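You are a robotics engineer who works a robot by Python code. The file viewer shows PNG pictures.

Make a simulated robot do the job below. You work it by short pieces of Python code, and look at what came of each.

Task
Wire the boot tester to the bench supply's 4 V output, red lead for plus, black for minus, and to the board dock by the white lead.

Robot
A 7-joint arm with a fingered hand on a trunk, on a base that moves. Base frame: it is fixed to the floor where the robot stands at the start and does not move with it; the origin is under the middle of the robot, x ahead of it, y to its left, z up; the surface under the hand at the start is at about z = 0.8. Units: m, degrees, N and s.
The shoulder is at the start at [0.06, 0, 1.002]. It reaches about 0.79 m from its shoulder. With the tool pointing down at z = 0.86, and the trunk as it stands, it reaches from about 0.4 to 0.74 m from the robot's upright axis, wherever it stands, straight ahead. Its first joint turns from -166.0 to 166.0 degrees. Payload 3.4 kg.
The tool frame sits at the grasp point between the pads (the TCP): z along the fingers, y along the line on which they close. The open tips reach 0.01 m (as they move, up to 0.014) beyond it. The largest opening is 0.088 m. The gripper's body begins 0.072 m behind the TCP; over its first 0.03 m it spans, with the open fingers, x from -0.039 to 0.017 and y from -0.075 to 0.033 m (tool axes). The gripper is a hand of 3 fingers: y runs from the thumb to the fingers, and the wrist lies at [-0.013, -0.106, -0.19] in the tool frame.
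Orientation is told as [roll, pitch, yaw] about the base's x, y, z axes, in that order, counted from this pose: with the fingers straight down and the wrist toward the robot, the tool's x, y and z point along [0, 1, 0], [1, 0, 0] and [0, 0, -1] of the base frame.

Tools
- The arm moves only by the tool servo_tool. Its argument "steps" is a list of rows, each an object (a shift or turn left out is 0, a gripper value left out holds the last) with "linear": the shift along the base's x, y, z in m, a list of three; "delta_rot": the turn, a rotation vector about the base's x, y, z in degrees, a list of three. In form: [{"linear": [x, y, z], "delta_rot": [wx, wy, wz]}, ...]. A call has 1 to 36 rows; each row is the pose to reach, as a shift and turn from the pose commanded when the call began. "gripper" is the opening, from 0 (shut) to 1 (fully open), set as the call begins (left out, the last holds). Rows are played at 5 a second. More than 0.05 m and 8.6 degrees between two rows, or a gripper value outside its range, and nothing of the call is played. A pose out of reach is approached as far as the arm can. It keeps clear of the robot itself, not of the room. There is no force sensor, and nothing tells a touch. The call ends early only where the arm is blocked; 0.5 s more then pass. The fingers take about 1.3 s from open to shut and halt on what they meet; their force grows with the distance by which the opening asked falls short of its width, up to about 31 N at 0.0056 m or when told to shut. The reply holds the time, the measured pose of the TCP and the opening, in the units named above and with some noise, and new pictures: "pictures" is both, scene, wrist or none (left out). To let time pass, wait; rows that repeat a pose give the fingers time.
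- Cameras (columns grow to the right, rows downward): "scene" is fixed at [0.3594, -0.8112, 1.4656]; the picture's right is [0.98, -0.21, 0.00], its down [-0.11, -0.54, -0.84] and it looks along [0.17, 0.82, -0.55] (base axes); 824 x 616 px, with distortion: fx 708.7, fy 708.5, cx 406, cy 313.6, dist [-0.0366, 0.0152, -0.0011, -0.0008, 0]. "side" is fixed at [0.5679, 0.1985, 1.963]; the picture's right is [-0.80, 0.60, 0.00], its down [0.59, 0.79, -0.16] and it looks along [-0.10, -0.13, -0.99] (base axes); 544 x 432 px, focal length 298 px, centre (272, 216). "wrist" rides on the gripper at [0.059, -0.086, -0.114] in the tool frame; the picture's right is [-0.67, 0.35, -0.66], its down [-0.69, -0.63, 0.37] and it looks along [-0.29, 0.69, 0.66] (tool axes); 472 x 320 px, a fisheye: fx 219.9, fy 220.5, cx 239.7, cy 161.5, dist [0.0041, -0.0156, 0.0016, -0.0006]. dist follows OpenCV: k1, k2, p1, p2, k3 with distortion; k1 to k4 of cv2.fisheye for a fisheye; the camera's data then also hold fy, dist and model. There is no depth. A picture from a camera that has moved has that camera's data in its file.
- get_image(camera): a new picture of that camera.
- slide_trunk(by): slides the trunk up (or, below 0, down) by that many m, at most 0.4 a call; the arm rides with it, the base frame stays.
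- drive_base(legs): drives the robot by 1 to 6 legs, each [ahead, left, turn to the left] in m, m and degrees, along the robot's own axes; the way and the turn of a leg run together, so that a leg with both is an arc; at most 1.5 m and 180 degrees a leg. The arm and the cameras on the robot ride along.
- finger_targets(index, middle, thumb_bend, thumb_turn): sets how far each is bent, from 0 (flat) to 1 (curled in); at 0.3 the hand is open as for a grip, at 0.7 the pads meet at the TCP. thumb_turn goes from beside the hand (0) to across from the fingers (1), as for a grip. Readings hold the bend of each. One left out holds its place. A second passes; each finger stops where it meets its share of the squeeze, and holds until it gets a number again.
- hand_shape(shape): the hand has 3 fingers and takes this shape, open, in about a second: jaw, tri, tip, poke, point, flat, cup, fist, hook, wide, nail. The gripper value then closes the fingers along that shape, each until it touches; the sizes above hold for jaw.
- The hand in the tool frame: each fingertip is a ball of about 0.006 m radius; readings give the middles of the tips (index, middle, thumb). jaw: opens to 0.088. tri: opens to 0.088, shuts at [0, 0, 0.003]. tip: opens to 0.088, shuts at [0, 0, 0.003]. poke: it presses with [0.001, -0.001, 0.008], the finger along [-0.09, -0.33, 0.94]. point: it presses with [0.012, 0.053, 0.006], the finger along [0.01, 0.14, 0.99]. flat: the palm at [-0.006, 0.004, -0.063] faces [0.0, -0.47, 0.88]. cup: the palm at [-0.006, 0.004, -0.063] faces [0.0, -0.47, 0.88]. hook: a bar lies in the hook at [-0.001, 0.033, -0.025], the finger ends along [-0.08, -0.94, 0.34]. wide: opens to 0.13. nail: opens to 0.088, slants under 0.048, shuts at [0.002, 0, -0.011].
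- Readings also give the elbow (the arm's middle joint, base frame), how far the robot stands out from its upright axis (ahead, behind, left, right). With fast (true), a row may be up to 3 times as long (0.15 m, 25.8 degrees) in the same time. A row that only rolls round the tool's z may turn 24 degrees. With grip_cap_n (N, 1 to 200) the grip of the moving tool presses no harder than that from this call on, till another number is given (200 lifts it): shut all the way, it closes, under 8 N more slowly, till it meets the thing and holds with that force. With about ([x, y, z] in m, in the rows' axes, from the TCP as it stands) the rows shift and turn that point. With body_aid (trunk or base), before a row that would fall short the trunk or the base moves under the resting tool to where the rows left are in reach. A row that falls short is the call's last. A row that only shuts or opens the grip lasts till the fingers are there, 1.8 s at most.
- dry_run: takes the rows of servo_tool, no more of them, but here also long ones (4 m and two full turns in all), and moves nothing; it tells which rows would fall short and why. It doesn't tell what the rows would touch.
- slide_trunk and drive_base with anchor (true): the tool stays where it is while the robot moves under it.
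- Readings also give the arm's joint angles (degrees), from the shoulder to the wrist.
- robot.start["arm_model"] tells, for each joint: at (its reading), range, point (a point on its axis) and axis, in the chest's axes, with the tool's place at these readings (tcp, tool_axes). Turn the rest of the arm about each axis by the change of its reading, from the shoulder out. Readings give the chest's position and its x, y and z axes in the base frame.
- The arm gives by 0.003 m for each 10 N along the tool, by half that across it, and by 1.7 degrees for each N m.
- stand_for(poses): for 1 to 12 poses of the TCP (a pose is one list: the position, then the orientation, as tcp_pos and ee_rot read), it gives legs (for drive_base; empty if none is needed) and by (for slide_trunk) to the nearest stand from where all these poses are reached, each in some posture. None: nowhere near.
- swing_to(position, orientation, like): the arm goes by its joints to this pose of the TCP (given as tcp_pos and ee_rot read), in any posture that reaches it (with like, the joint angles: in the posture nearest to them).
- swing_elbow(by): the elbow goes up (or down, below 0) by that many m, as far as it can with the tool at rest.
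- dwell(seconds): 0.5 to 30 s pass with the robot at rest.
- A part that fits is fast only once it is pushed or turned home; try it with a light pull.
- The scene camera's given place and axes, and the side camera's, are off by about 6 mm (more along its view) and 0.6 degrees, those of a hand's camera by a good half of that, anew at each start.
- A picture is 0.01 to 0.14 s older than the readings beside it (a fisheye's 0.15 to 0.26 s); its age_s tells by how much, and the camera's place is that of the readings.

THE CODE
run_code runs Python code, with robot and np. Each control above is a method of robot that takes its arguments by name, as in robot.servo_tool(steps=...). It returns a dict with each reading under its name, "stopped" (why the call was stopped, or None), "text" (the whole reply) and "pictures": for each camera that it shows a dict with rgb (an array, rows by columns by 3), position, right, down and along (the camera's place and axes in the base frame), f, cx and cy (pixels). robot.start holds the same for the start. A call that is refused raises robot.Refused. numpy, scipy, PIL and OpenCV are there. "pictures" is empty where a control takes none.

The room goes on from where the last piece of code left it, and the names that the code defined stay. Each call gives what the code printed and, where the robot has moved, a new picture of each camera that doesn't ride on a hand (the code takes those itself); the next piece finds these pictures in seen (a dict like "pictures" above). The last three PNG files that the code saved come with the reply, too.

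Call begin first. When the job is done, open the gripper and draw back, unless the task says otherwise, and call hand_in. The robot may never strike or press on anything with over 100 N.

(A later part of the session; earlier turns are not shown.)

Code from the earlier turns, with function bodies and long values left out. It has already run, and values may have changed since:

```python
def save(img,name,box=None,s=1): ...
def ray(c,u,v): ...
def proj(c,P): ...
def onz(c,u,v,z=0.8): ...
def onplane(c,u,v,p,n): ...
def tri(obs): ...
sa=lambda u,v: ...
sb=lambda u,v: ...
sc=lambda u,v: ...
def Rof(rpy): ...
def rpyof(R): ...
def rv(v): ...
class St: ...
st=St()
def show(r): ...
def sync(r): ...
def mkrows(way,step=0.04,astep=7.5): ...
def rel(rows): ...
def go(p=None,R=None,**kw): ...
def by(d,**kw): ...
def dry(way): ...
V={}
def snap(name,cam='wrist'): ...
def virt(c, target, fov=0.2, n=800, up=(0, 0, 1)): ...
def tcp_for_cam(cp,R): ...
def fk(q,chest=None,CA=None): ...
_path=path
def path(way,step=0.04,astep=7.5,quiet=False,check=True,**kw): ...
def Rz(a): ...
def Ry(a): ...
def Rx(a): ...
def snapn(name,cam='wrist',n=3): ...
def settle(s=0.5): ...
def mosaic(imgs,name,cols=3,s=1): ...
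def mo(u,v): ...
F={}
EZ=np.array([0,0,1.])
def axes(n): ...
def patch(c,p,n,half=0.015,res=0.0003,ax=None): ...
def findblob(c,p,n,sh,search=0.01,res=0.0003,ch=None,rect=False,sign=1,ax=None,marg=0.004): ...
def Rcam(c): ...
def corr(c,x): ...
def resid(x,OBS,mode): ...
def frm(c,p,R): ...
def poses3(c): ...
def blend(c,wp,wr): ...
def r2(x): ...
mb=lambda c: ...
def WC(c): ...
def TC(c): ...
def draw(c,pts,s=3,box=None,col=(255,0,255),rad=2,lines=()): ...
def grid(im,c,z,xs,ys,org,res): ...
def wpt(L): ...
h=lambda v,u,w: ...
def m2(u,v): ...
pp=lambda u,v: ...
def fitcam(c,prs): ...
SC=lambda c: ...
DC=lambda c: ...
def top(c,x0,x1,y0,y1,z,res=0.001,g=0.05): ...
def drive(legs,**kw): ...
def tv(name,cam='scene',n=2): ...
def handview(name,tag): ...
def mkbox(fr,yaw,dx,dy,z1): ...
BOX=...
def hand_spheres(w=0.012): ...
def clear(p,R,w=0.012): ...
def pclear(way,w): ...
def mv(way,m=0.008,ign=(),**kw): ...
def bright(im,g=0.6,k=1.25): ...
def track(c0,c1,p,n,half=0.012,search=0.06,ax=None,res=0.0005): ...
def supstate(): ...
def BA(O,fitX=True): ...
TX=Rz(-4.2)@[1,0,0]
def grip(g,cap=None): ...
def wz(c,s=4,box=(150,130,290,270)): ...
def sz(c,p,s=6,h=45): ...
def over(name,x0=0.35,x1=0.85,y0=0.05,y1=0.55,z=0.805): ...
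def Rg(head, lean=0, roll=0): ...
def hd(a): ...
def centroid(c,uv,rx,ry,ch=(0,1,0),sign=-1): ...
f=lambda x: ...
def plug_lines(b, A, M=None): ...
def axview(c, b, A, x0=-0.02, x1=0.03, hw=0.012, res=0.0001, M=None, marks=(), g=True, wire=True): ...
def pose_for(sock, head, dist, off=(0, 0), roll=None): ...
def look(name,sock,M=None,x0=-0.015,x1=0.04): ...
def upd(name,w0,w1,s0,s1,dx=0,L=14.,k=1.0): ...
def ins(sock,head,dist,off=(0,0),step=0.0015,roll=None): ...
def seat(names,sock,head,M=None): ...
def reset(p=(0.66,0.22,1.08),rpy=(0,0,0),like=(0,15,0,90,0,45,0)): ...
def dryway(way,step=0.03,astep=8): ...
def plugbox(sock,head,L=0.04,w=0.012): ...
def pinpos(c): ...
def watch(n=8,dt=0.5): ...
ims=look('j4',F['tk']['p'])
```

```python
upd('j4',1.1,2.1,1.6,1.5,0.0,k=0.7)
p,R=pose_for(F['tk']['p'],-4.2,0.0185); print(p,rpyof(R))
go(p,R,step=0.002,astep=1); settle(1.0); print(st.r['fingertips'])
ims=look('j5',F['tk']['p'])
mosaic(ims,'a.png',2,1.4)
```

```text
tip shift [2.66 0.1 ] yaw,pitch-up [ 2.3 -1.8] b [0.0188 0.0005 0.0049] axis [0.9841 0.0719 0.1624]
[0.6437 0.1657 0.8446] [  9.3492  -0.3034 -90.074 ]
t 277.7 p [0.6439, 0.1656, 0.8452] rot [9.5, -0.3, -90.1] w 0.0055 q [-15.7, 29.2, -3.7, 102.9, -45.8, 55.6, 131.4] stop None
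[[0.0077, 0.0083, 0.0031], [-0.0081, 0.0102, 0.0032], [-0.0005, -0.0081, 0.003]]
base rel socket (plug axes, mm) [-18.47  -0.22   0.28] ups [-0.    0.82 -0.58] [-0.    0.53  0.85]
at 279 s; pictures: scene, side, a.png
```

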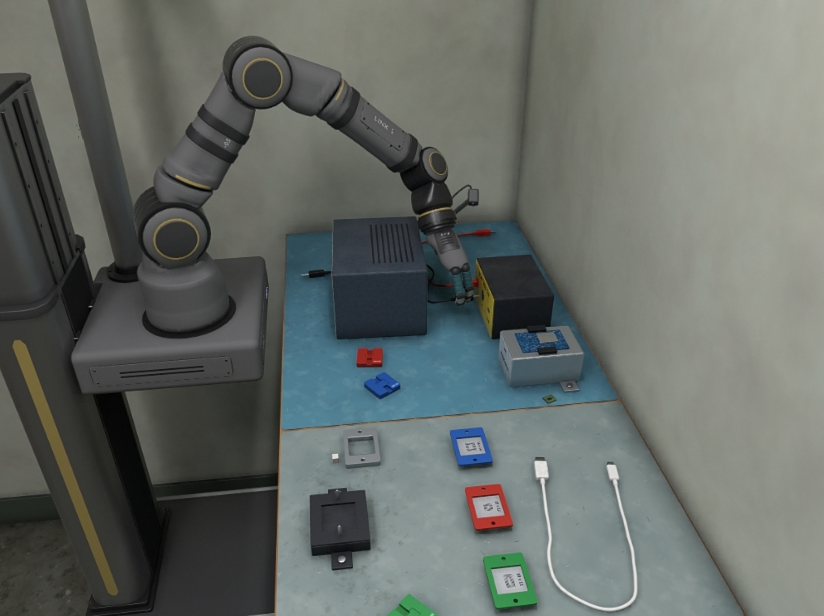

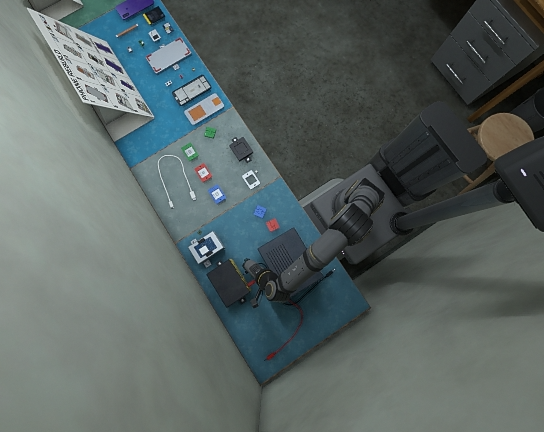

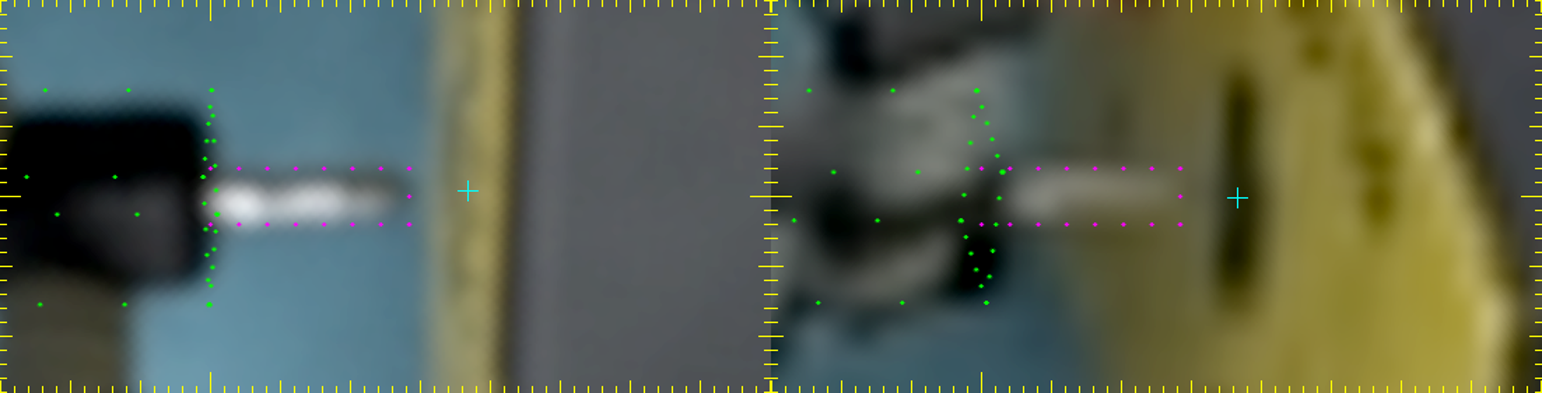

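```python
off=(0.0006,0.0001)
ins(F['tk']['p'],-4.2,0.016,off)
ins(F['tk']['p'],-4.2,0.008,off)
ims=look('j6',F['tk']['p'],x0=-0.025,x1=0.03)
mosaic(ims,'a.png',2,1.4)
```

```text
dist 0.016 dev mm [0.2 0.2 0.4] rot [ 0.   0.  -0.1] [[0.0077, 0.0083, 0.0031], [-0.0081, 0.0102, 0.0032], [-0.0005, -0.0081, 0.003]] 0.0055
dist 0.008 dev mm [-1.5 -1.   0.3] rot [ 0.   0.1 -0.2] [[0.0077, 0.0083, 0.0031], [-0.0081, 0.0102, 0.0032], [-0.0005, -0.0081, 0.003]] 0.0055
base rel socket (plug axes, mm) [-8.88  0.02  0.06] ups [ 0.    0.82 -0.58] [-0.    0.53  0.85]
at 282 s; pictures: scene, side, a.png
```

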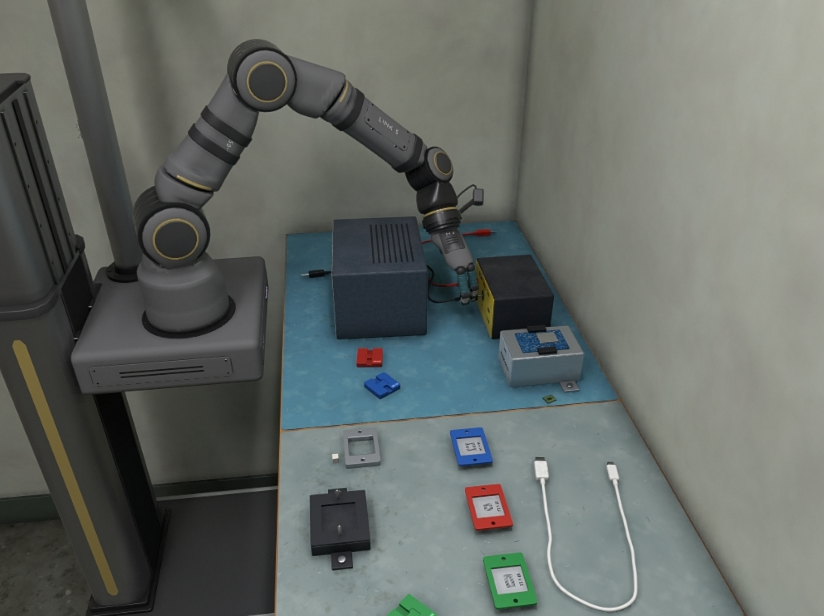

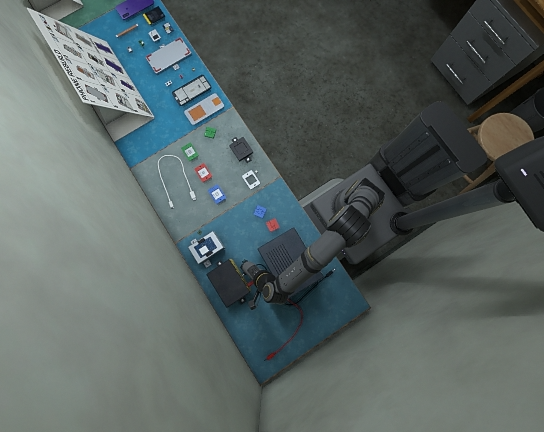

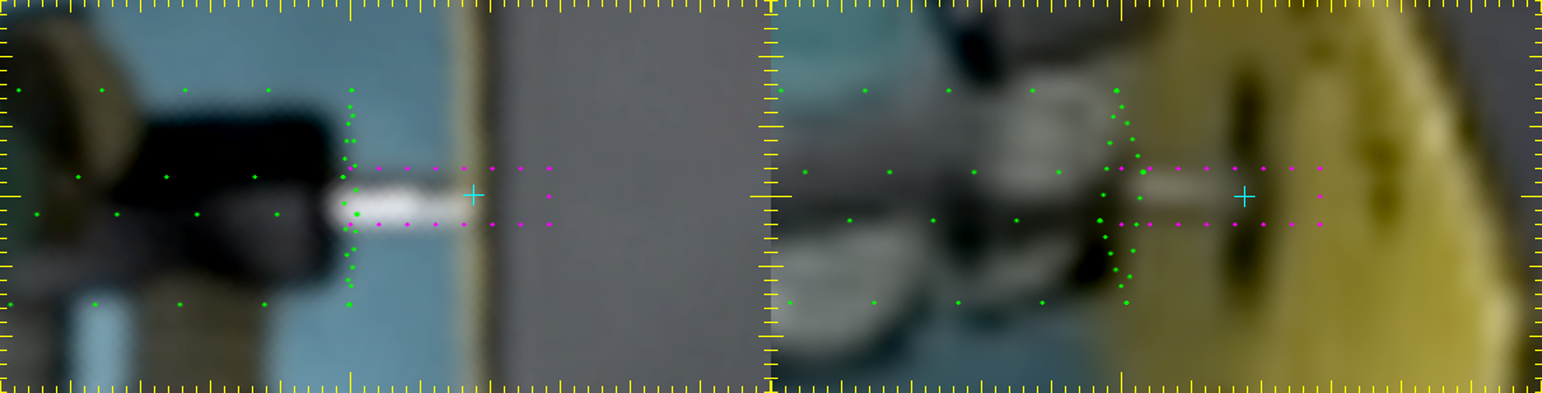

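```python
r=robot.servo_tool(steps=[{}],gripper=0.0,grip_cap_n=24); st.r=r
ins(F['tk']['p'],-4.2,0.0,off)
ims=look('j7',F['tk']['p'],x0=-0.025,x1=0.03)
ins(F['tk']['p'],-4.2,-0.005,off)
ims+=look('j8',F['tk']['p'],x0=-0.025,x1=0.03)
mosaic(ims,'a.png',2,1.4)
```

```text
dist 0.0 dev mm [-3.  -1.5  0.7] rot [ 0.   0.2 -0.2] [[0.0077, 0.0089, 0.0029], [-0.0103, 0.0099, 0.0018], [-0.0022, -0.0082, 0.0019]] 0.0056
base rel socket (plug axes, mm) [-1.65  0.21  0.33] ups [-0.    0.82 -0.58] [-0.    0.53  0.85]
dist -0.005 dev mm [-4.3  1.1  0.5] rot [ 0.   0.2 -0.2] [[0.0077, 0.0089, 0.0029], [-0.0103, 0.0099, 0.0018], [-0.0022, -0.0082, 0.0019]] 0.0056
base rel socket (plug axes, mm) [3.19 0.81 0.56] ups [ 0.    0.82 -0.58] [-0.    0.53  0.85]
at 286 s; pictures: scene, side, a.png
```

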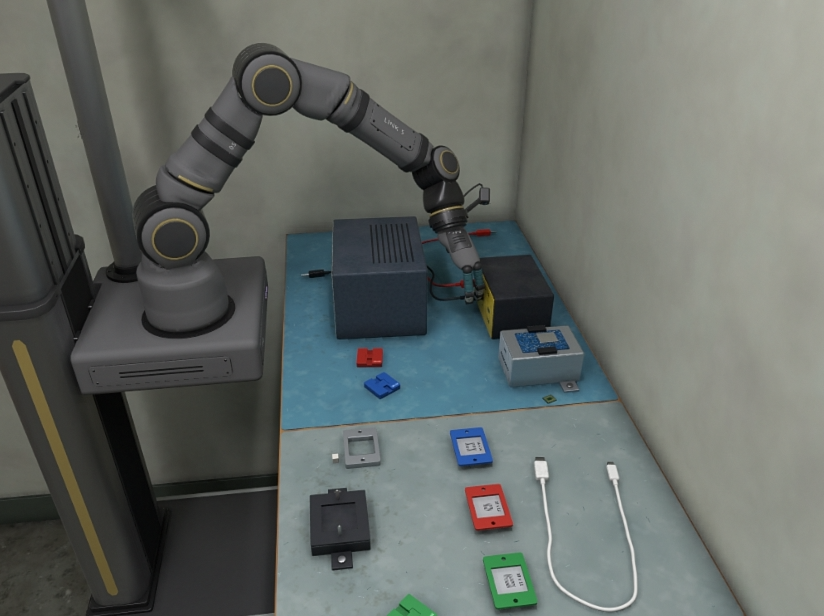

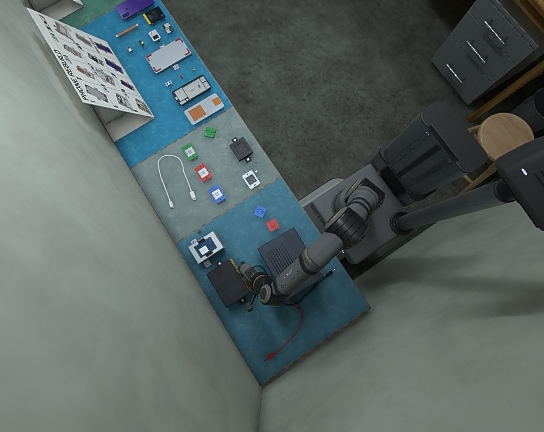

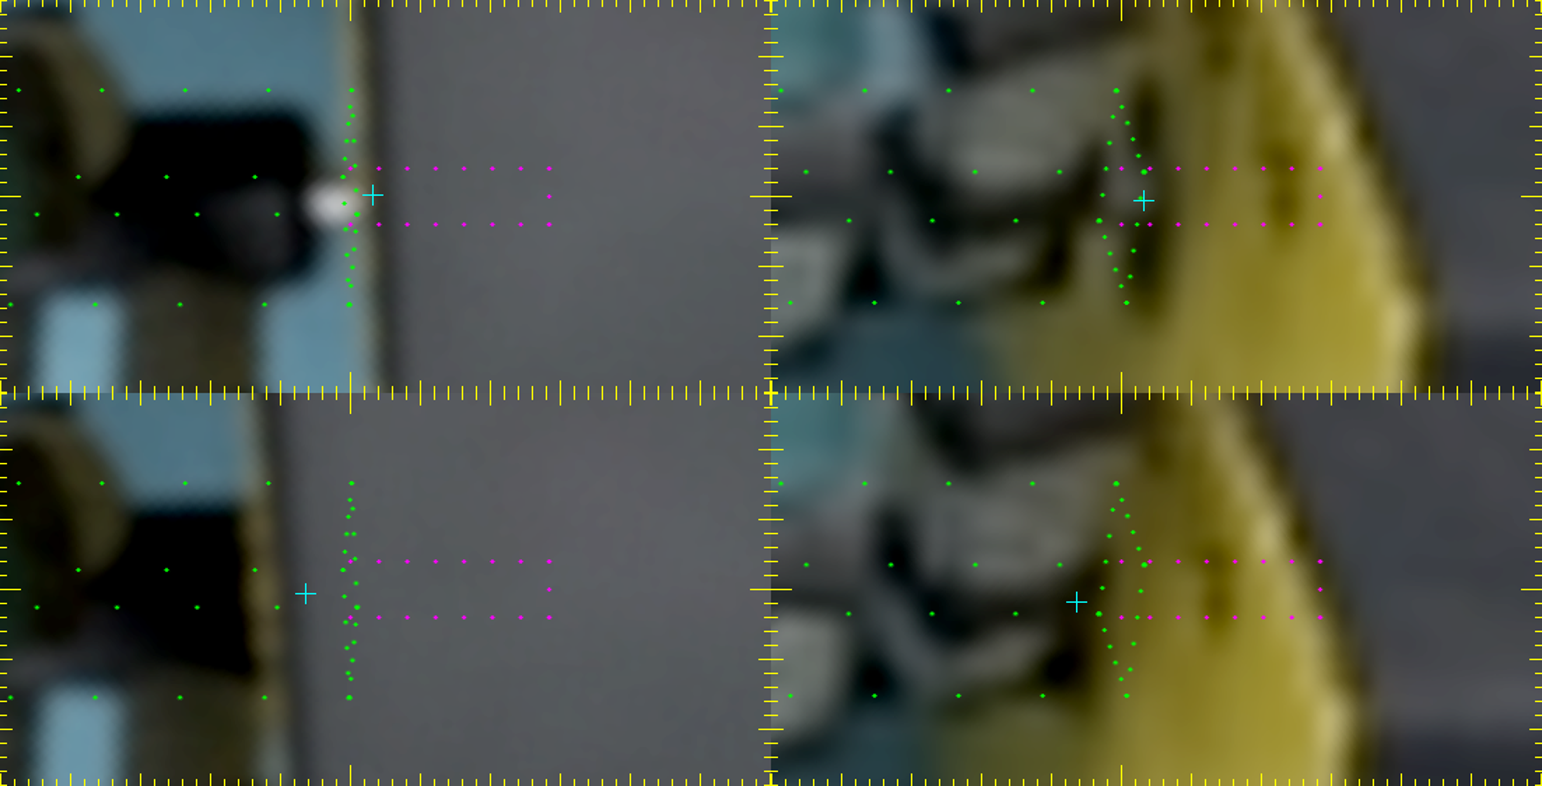

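```python
ins(F['tk']['p'],-4.2,-0.007,off)
ims=look('j9',F['tk']['p'],x0=-0.025,x1=0.03)
ins(F['tk']['p'],-4.2,0.001,off)
ims+=look('j10',F['tk']['p'],x0=-0.025,x1=0.03)
ins(F['tk']['p'],-4.2,-0.0005,off)
grip(0.22)
go(st.p-TX*0.004+EZ*0.03,step=0.008)
mv([(st.p-TX*0.02+EZ*0.04,Rg(-4,12))],m=0.004); settle(); snapn('c2'); snapn('c2s','scene',6)
ims+=seat(['c2','c2s'],F['tk']['p'],-4.2)
mosaic(ims,'a.png',2,1.3); save(V['c2']['rgb'],'b.png',None,2)
```

```text
dist -0.007 dev mm [-5.   0.1  0.6] rot [ 0.   0.2 -0.2] [[0.0064, 0.0074, 0.0031], [-0.0104, 0.0093, 0.0014], [-0.003, -0.0071, 0.0021]] 0.0058
base rel socket (plug axes, mm) [4.38 0.61 0.56] ups [ 0.    0.82 -0.58] [-0.    0.53  0.85]
dist 0.001 dev mm [1.8 0.9 0.7] rot [ 0.  0. -0.] [[0.0064, 0.0074, 0.0031], [-0.0103, 0.0097, 0.0015], [-0.0022, -0.0086, 0.0018]] 0.0058
base rel socket (plug axes, mm) [-0.4   0.7   0.69] ups [ 0.    0.82 -0.58] [-0.    0.53  0.85]
dist -0.0005 dev mm [0.6 0.8 0.7] rot [ 0.  0. -0.] [[0.0064, 0.0074, 0.0031], [-0.0103, 0.0097, 0.0015], [-0.0022, -0.0086, 0.0018]] 0.0058
w 0.0211 [[0.0066, 0.015, 0.0031], [-0.0076, 0.0155, 0.003], [0.0003, -0.0167, 0.0023]] [0.62, 0.62, 0.61, 1.0] dp [ 0.4 -0.   1.6]
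t 293.4 p [0.6585, 0.1657, 0.8755] rot [9.3, -0.3, -90.1] w 0.0211 q [-15.2, 28.3, -3.5, 97.8, -43.4, 59.8, 126.3] stop None
t 294.4 p [0.6395, 0.1654, 0.9157] rot [11.9, 0.1, -94.0] w 0.0211 q [-16.6, 20.5, -3.9, 101.5, -42.2, 63.7, 128.5] stop None
at 295 s; pictures: scene, side, a.png, b.png
```

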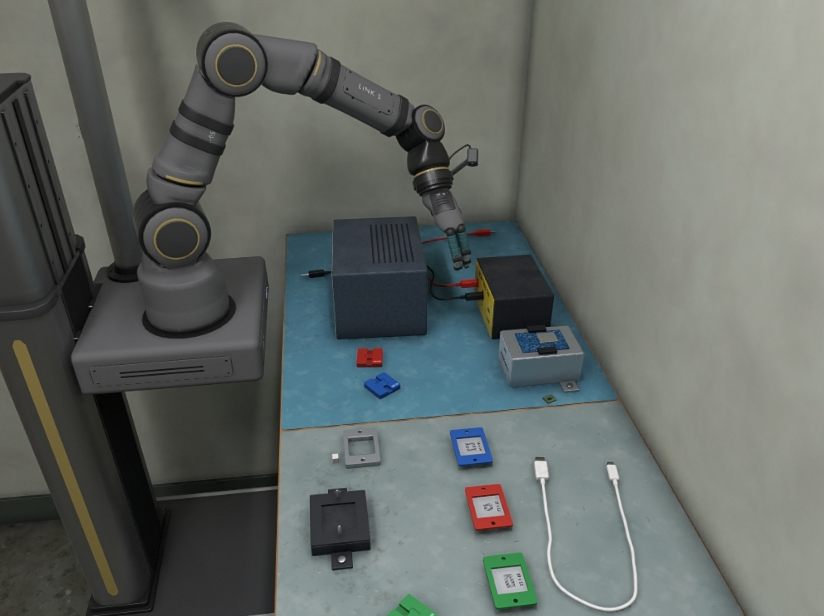

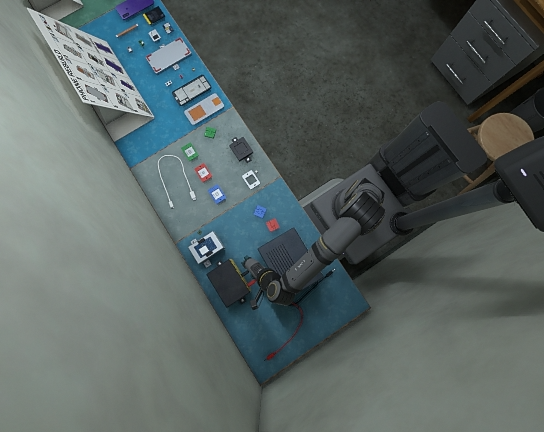

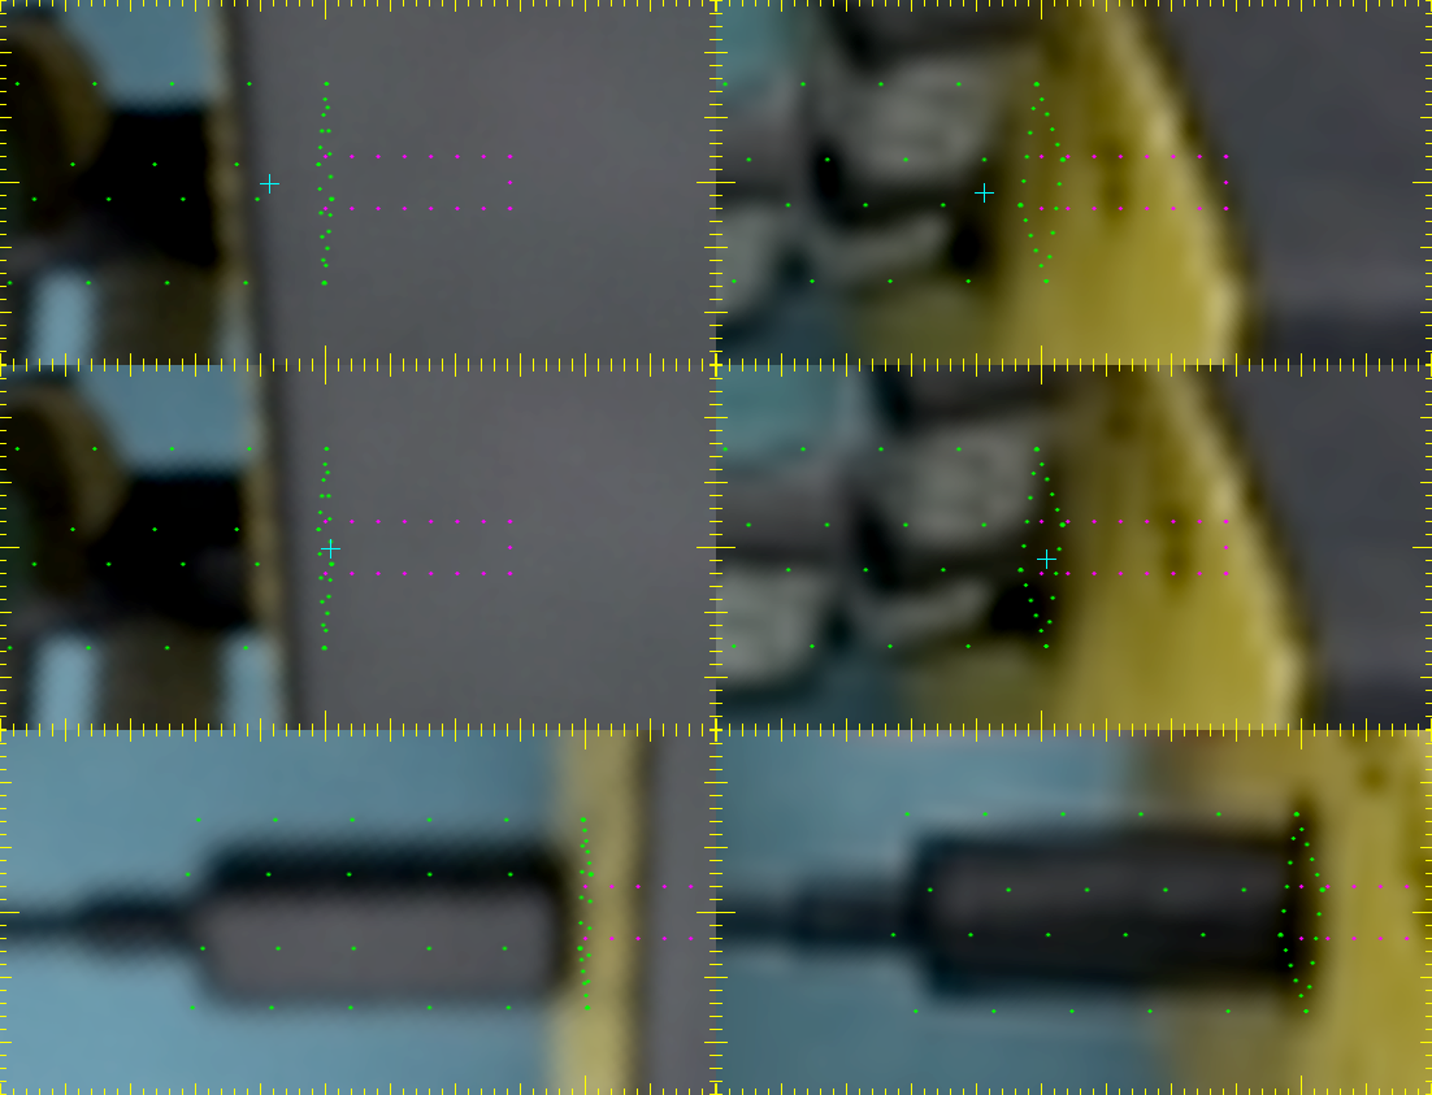

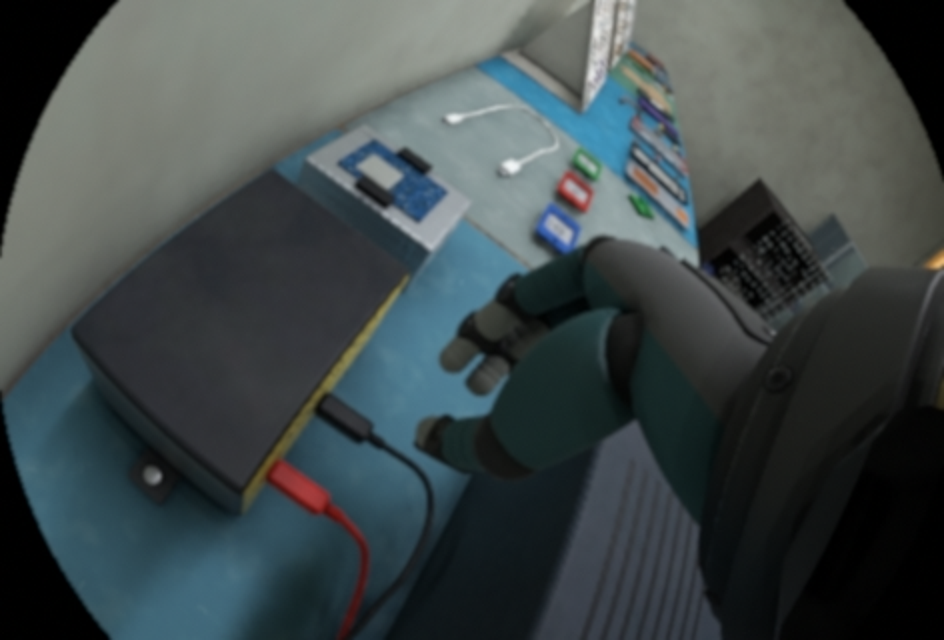

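```python
BOX['blkT']=plugbox(F['tk']['p'],-4.2)
mv([([0.64,0.16,1.0],Rg(0,8)),([0.66,0.18,1.06],[0,0,-4])])
drive([[-0.004,-0.21,0]])
mv([([0.68,-0.24,0.98],[0,0,-9]),([0.68,-0.27,0.85],[0,0,-9])]); settle(); snapn('w1'); print(st.r['elbow'])
mv([([0.74,-0.26,0.85],[0,0,-12])]); settle(); snapn('w2')
mv([([0.70,-0.20,0.85],[0,-10,-60])]); settle(); snapn('w3'); print(st.r['elbow'])
mosaic([V[k]['rgb'] for k in ['w1','w2','w3']],'a.png',3,1.1)
mosaic([top(WC(k),0.63,0.77,-0.27,-0.17,0.805,0.0002,0.01) for k in ['w1','w2','w3']],'b.png',3)
```

```text
t 299.2 p [0.6593, 0.1797, 1.0607] rot [0.2, 0.1, -4.0] w 0.0211 q [-2.0, 3.0, -3.9, 95.3, 1.8, 44.9, -2.4] stop None
None [0.1211, -0.0001, -3.9] [0.1176, -0.0012, 1.0012] [0.9979, -0.0654, 0.0004] [0.6438, -0.0324, 1.0596] [0.1, 0.0, -4.0]
t 304.1 p [0.6793, -0.2703, 0.8491] rot [-0.1, 0.3, -9.0] w 0.0211 q [29.5, 40.3, -0.5, 82.2, 33.4, 27.3, -50.4] stop None
[0.3425, -0.1118, 1.1772]
t 305.7 p [0.7404, -0.2594, 0.8491] rot [-0.1, 0.2, -12.1] w 0.0211 q [20.1, 50.7, -7.8, 64.6, 29.0, 31.9, -35.2] stop None
t 308.2 p [0.6998, -0.2003, 0.8505] rot [0.0, -9.8, -60.1] w 0.0211 q [-36.5, 59.0, -63.7, 91.2, 27.3, 24.2, 38.2] stop None
[0.3893, 0.096, 1.1234]
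at 309 s; pictures: scene, side, a.png, b.png
```

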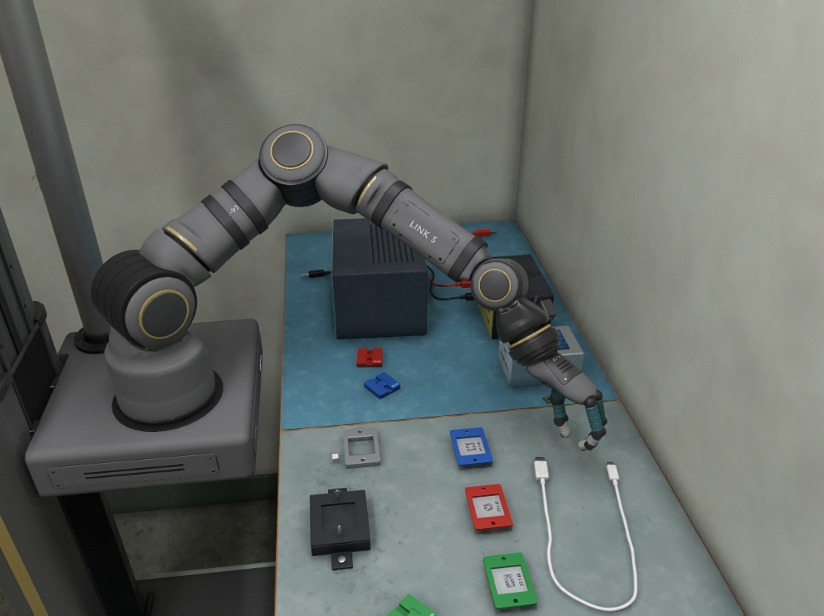

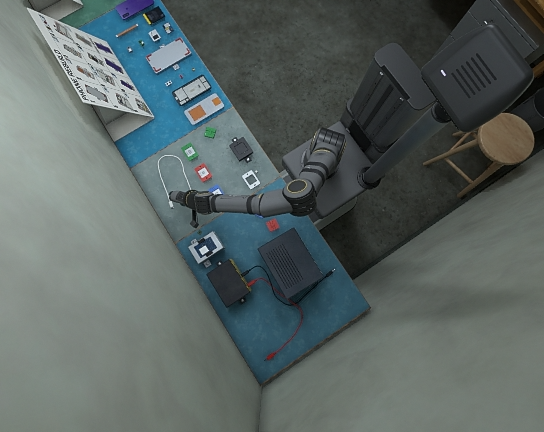

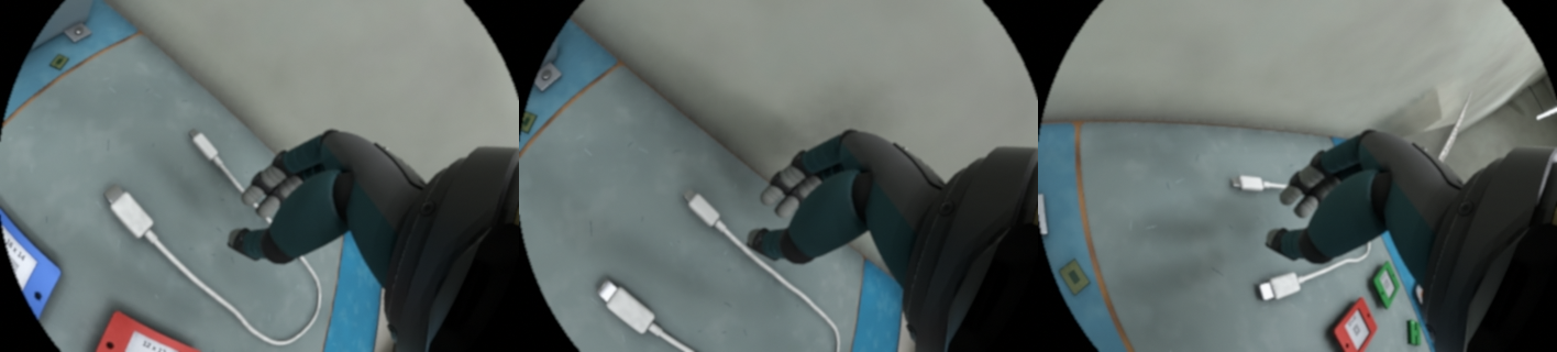

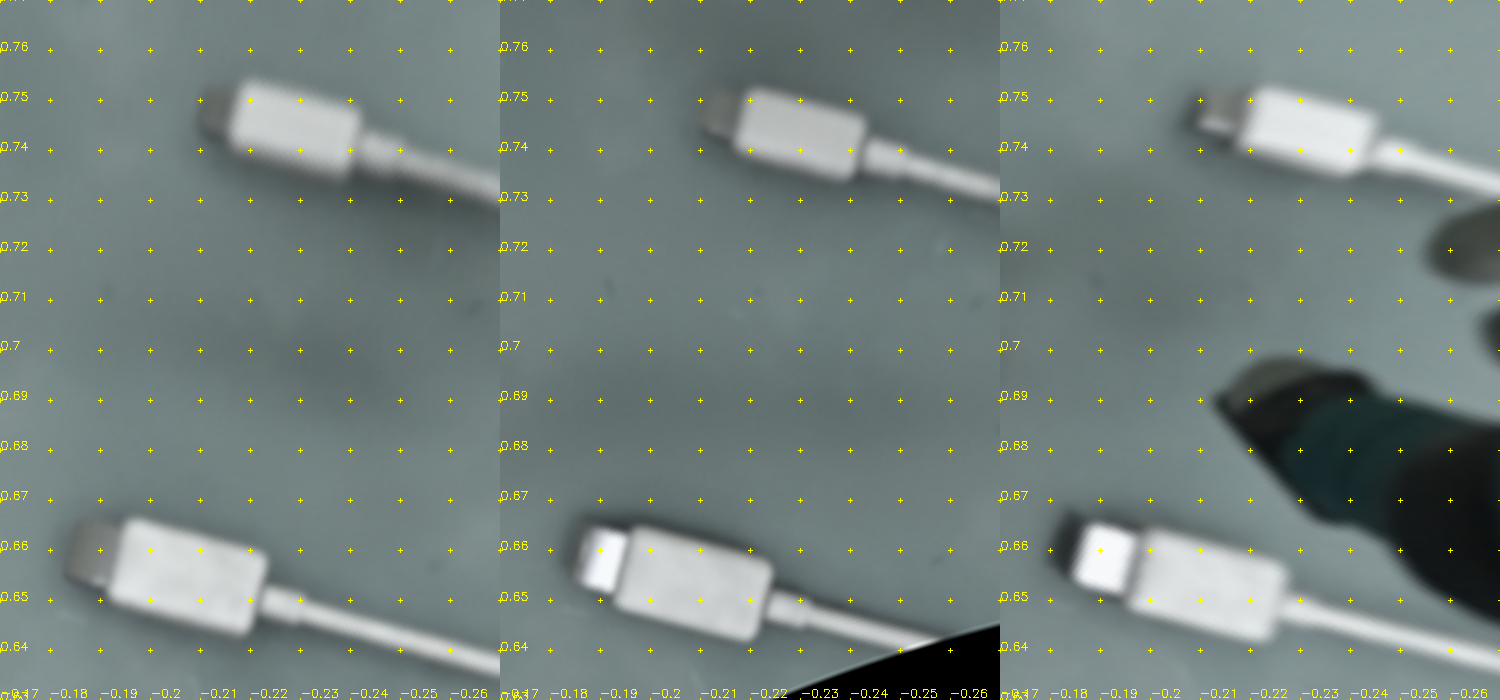

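```python
UC=dict(body=(0.024,0.012,0.0065),pin=(0.007,0.0083,0.0025)); UA=dict(body=(0.029,0.016,0.008),pin=(0.0095,0.012,0.0045))
snapn('w3s','scene',6)
cs=[WC('w1'),WC('w2'),WC('w3'),SC('w3s')]
bC=np.array([0.7452,-0.2178,0.804]); bA=np.array([0.6572,-0.1935,0.8047])
mosaic([axview(c,bC,Rz(77),-0.032,0.013,0.011,M=UC,g=False)[0] for c in cs]+[axview(c,bA,Rz(76.2),-0.032,0.013,0.011,M=UA,g=False)[0] for c in cs],'a.png',2,1.6)
```

```text
at 309 s; pictures: a.png
```

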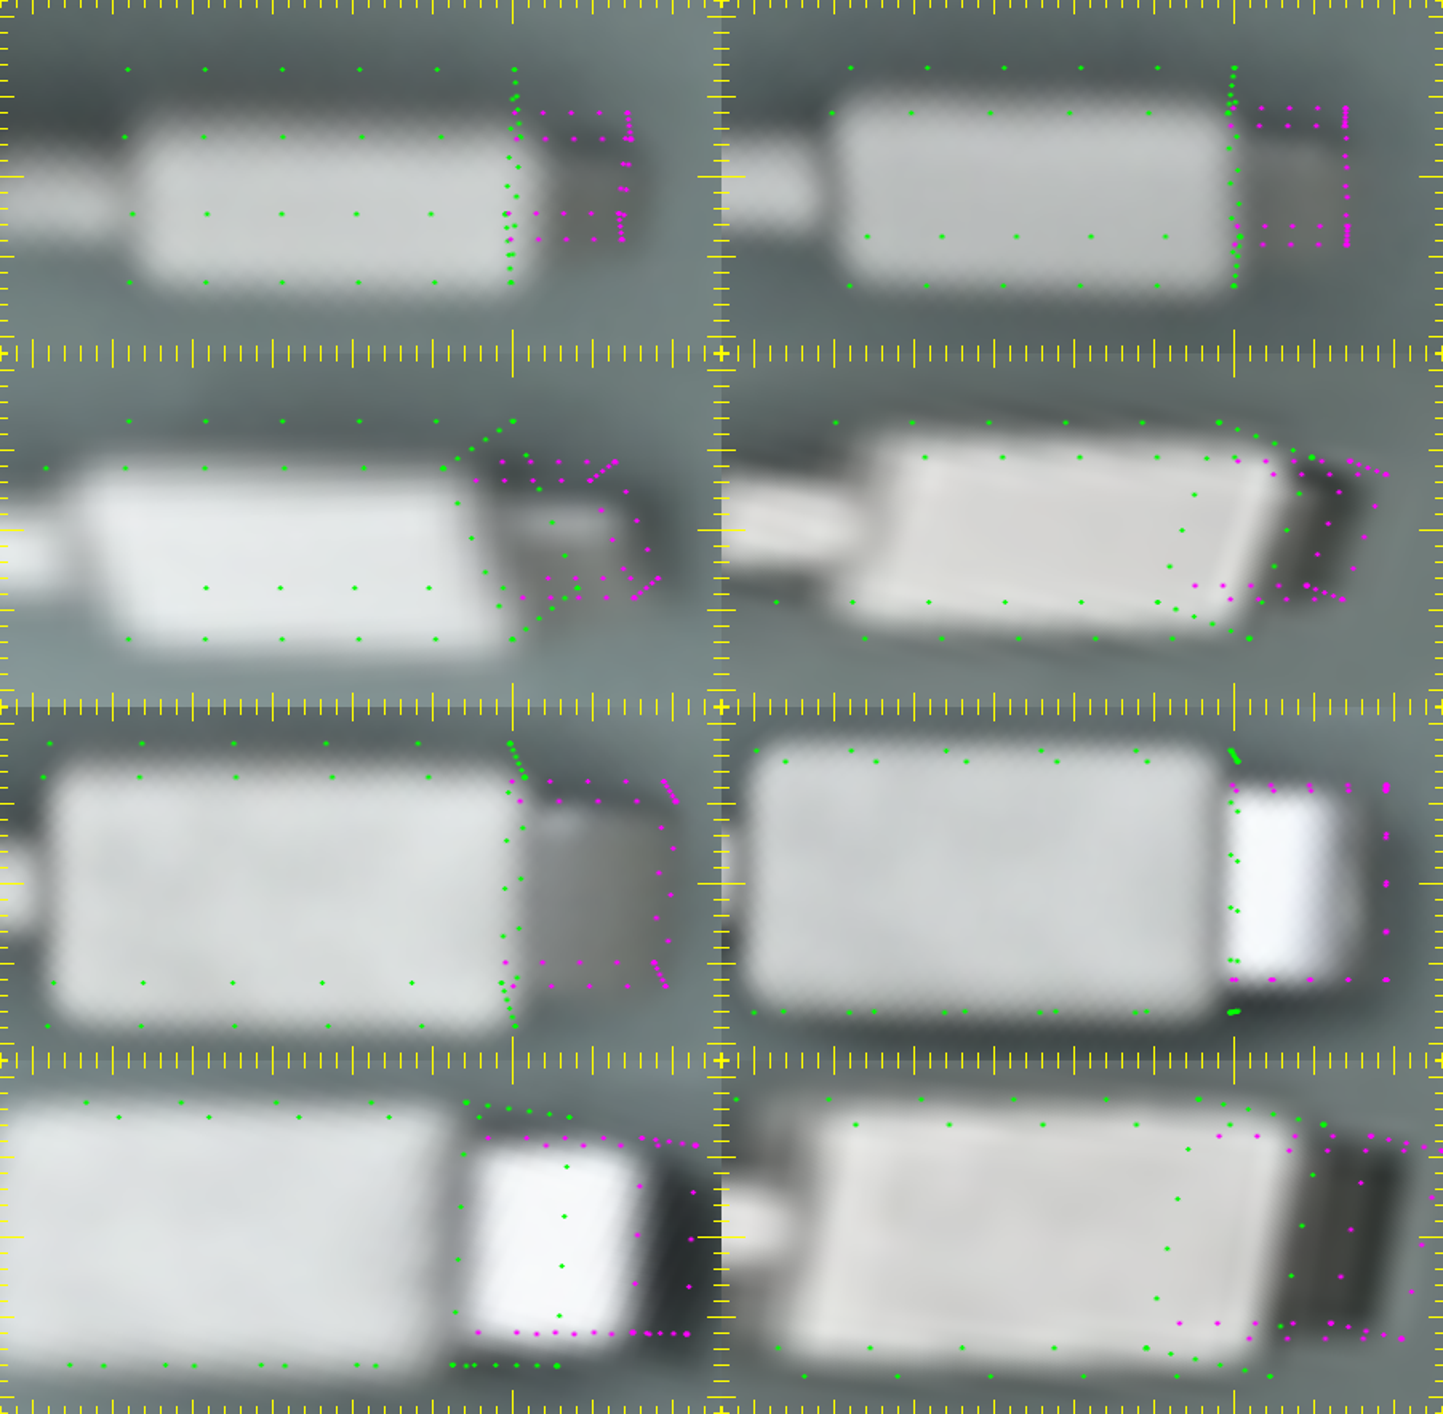

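```python
UC=dict(body=(0.024,0.0118,0.0066),pin=(0.007,0.0083,0.0025)); UA=dict(body=(0.0295,0.0162,0.008),pin=(0.010,0.012,0.0045))
bC=np.array([0.7457,-0.2178,0.8042]); hC=77.3
Rc_=Rg(hC,2); pg=bC-hd(hC)*0.014; pg[2]=0.8092; print(pg,clear(pg,Rc_,0.03))
r=robot.servo_tool(steps=[{}],gripper=0.33); st.r=r
mv([([0.72,-0.22,0.90],[0,0,-30]),(pg+[0,0,0.06],Rc_),(pg+[0,0,0.02],Rc_)]); settle(); snapn('cA'); print(st.r['elbow'])
mosaic([axview(WC('cA'),bC,Rz(hC),-0.032,0.013,0.011,M=UC,g=False)[0]],'a.png',1,1.8); save(V['cA']['rgb'],'b.png',None,2)
```

```text
[ 0.7426 -0.2315  0.8092] {'supply': np.float64(0.27228001018124376), 'tester': np.float64(0.23070049608574397), 'dock': np.float64(0.11482749160473354), 'redT': np.float64(0.3431021970714771), 'blkT': np.float64(0.302376531145443), 'table': np.float64(-0.000798172481057291), 'wallL': np.float64(0.655994115471666), 'wallB': np.float64(0.016029835715117062)}
t 311.7 p [0.7423, -0.233, 0.8295] rot [1.9, 0.1, -13.0] w 0.0302 q [13.8, 50.7, -13.9, 69.8, 40.1, 28.9, -39.6] stop None
[0.3877, -0.0808, 1.1391]
at 312 s; pictures: scene, side, a.png, b.png
```

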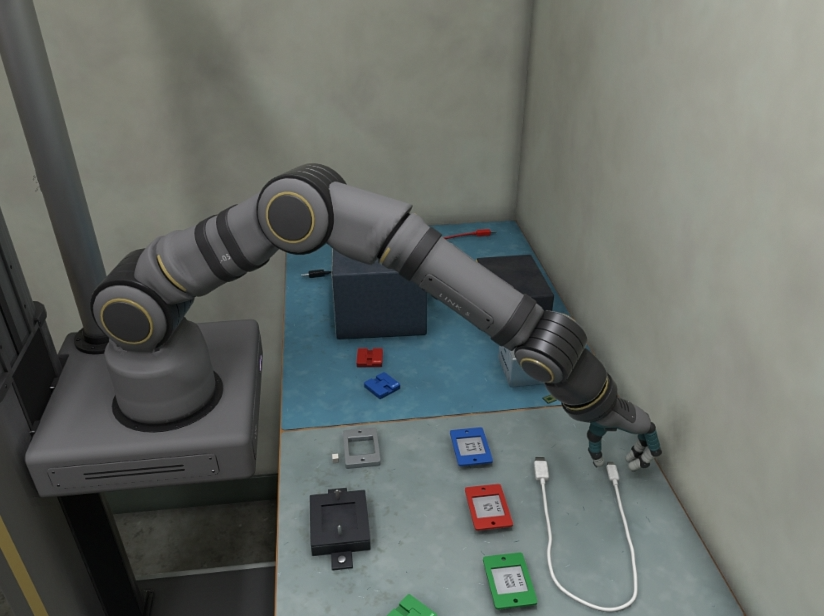

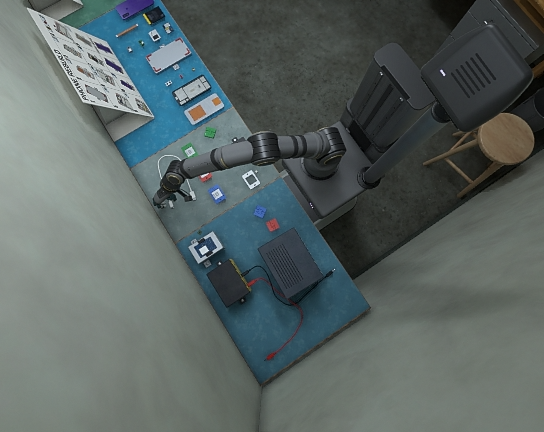

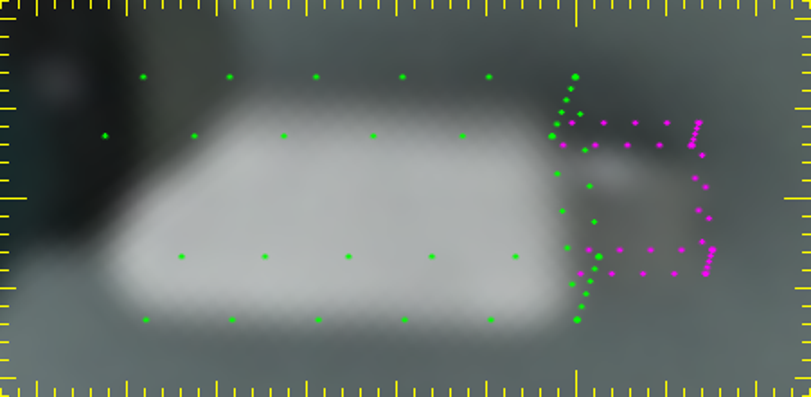

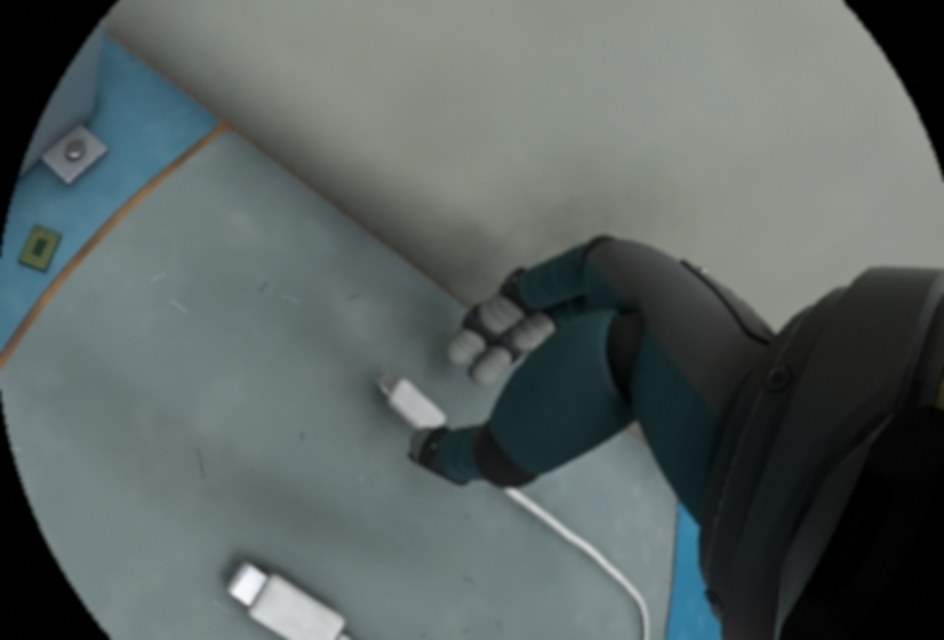

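```python
bC=bC-hd(hC)*0.0006
pg=bC-hd(hC)*0.0135+np.array([-0.0003,0,0]); pg[2]=0.8092
go(pg,Rc_,step=0.005); settle(); a=snapn('cB')
grip(0.0,16); b=snapn('cC')
go(st.p+[0,0,0.024],step=0.006); settle(); c=snapn('cD'); snapn('cDs','scene',6); print(st.r['fingertips'],st.r['gripper_width'])
w=WC('cB'); PL=dict(b=w['bR'].T@(bC-w['bp']),A=w['bR'].T@Rz(hC)); print(PL)
w=WC('cD')
mosaic([axview(TC(k),PL['b'],PL['A'],-0.028,0.014,0.012,M=UC,g=False)[0] for k in ['cB','cC','cD']]+[axview(SC('cDs'),w['bp']+w['bR']@PL['b'],w['bR']@PL['A'],-0.028,0.014,0.012,M=UC,g=False)[0]],'a.png',2,1.7)
save(sz(SC('cDs'),st.p,8,45),'b.png')
```

```text
t 313.6 p [0.7418, -0.2321, 0.81] rot [2.0, 0.1, -12.5] w 0.0302 q [15.1, 52.7, -11.9, 69.7, 41.0, 26.9, -41.8] stop None
w 0.0095 [[0.0075, 0.0095, 0.0035], [-0.0084, 0.01, 0.0025], [0.0, -0.0109, 0.0014]] [0.67, 0.67, 0.65, 1.0] dp [-0.9 -0.6 -0.4]
t 317.8 p [0.7409, -0.2331, 0.833] rot [1.9, 0.1, -12.5] w 0.0078 q [14.1, 50.2, -13.5, 69.8, 39.6, 29.4, -39.7] stop None
[[0.0076, 0.0068, 0.0021], [-0.0075, 0.0077, 0.0025], [-0.0002, -0.0077, 0.0008]] 0.0078
{'b': array([0.0135, 0.0006, 0.006 ]), 'A': array([[ 0.9994,  0.0035,  0.0342],
       [ 0.0035, -1.    , -0.0003],
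       [ 0.0342,  0.0005, -0.9994]])}
at 318 s; pictures: scene, side, a.png, b.png
```

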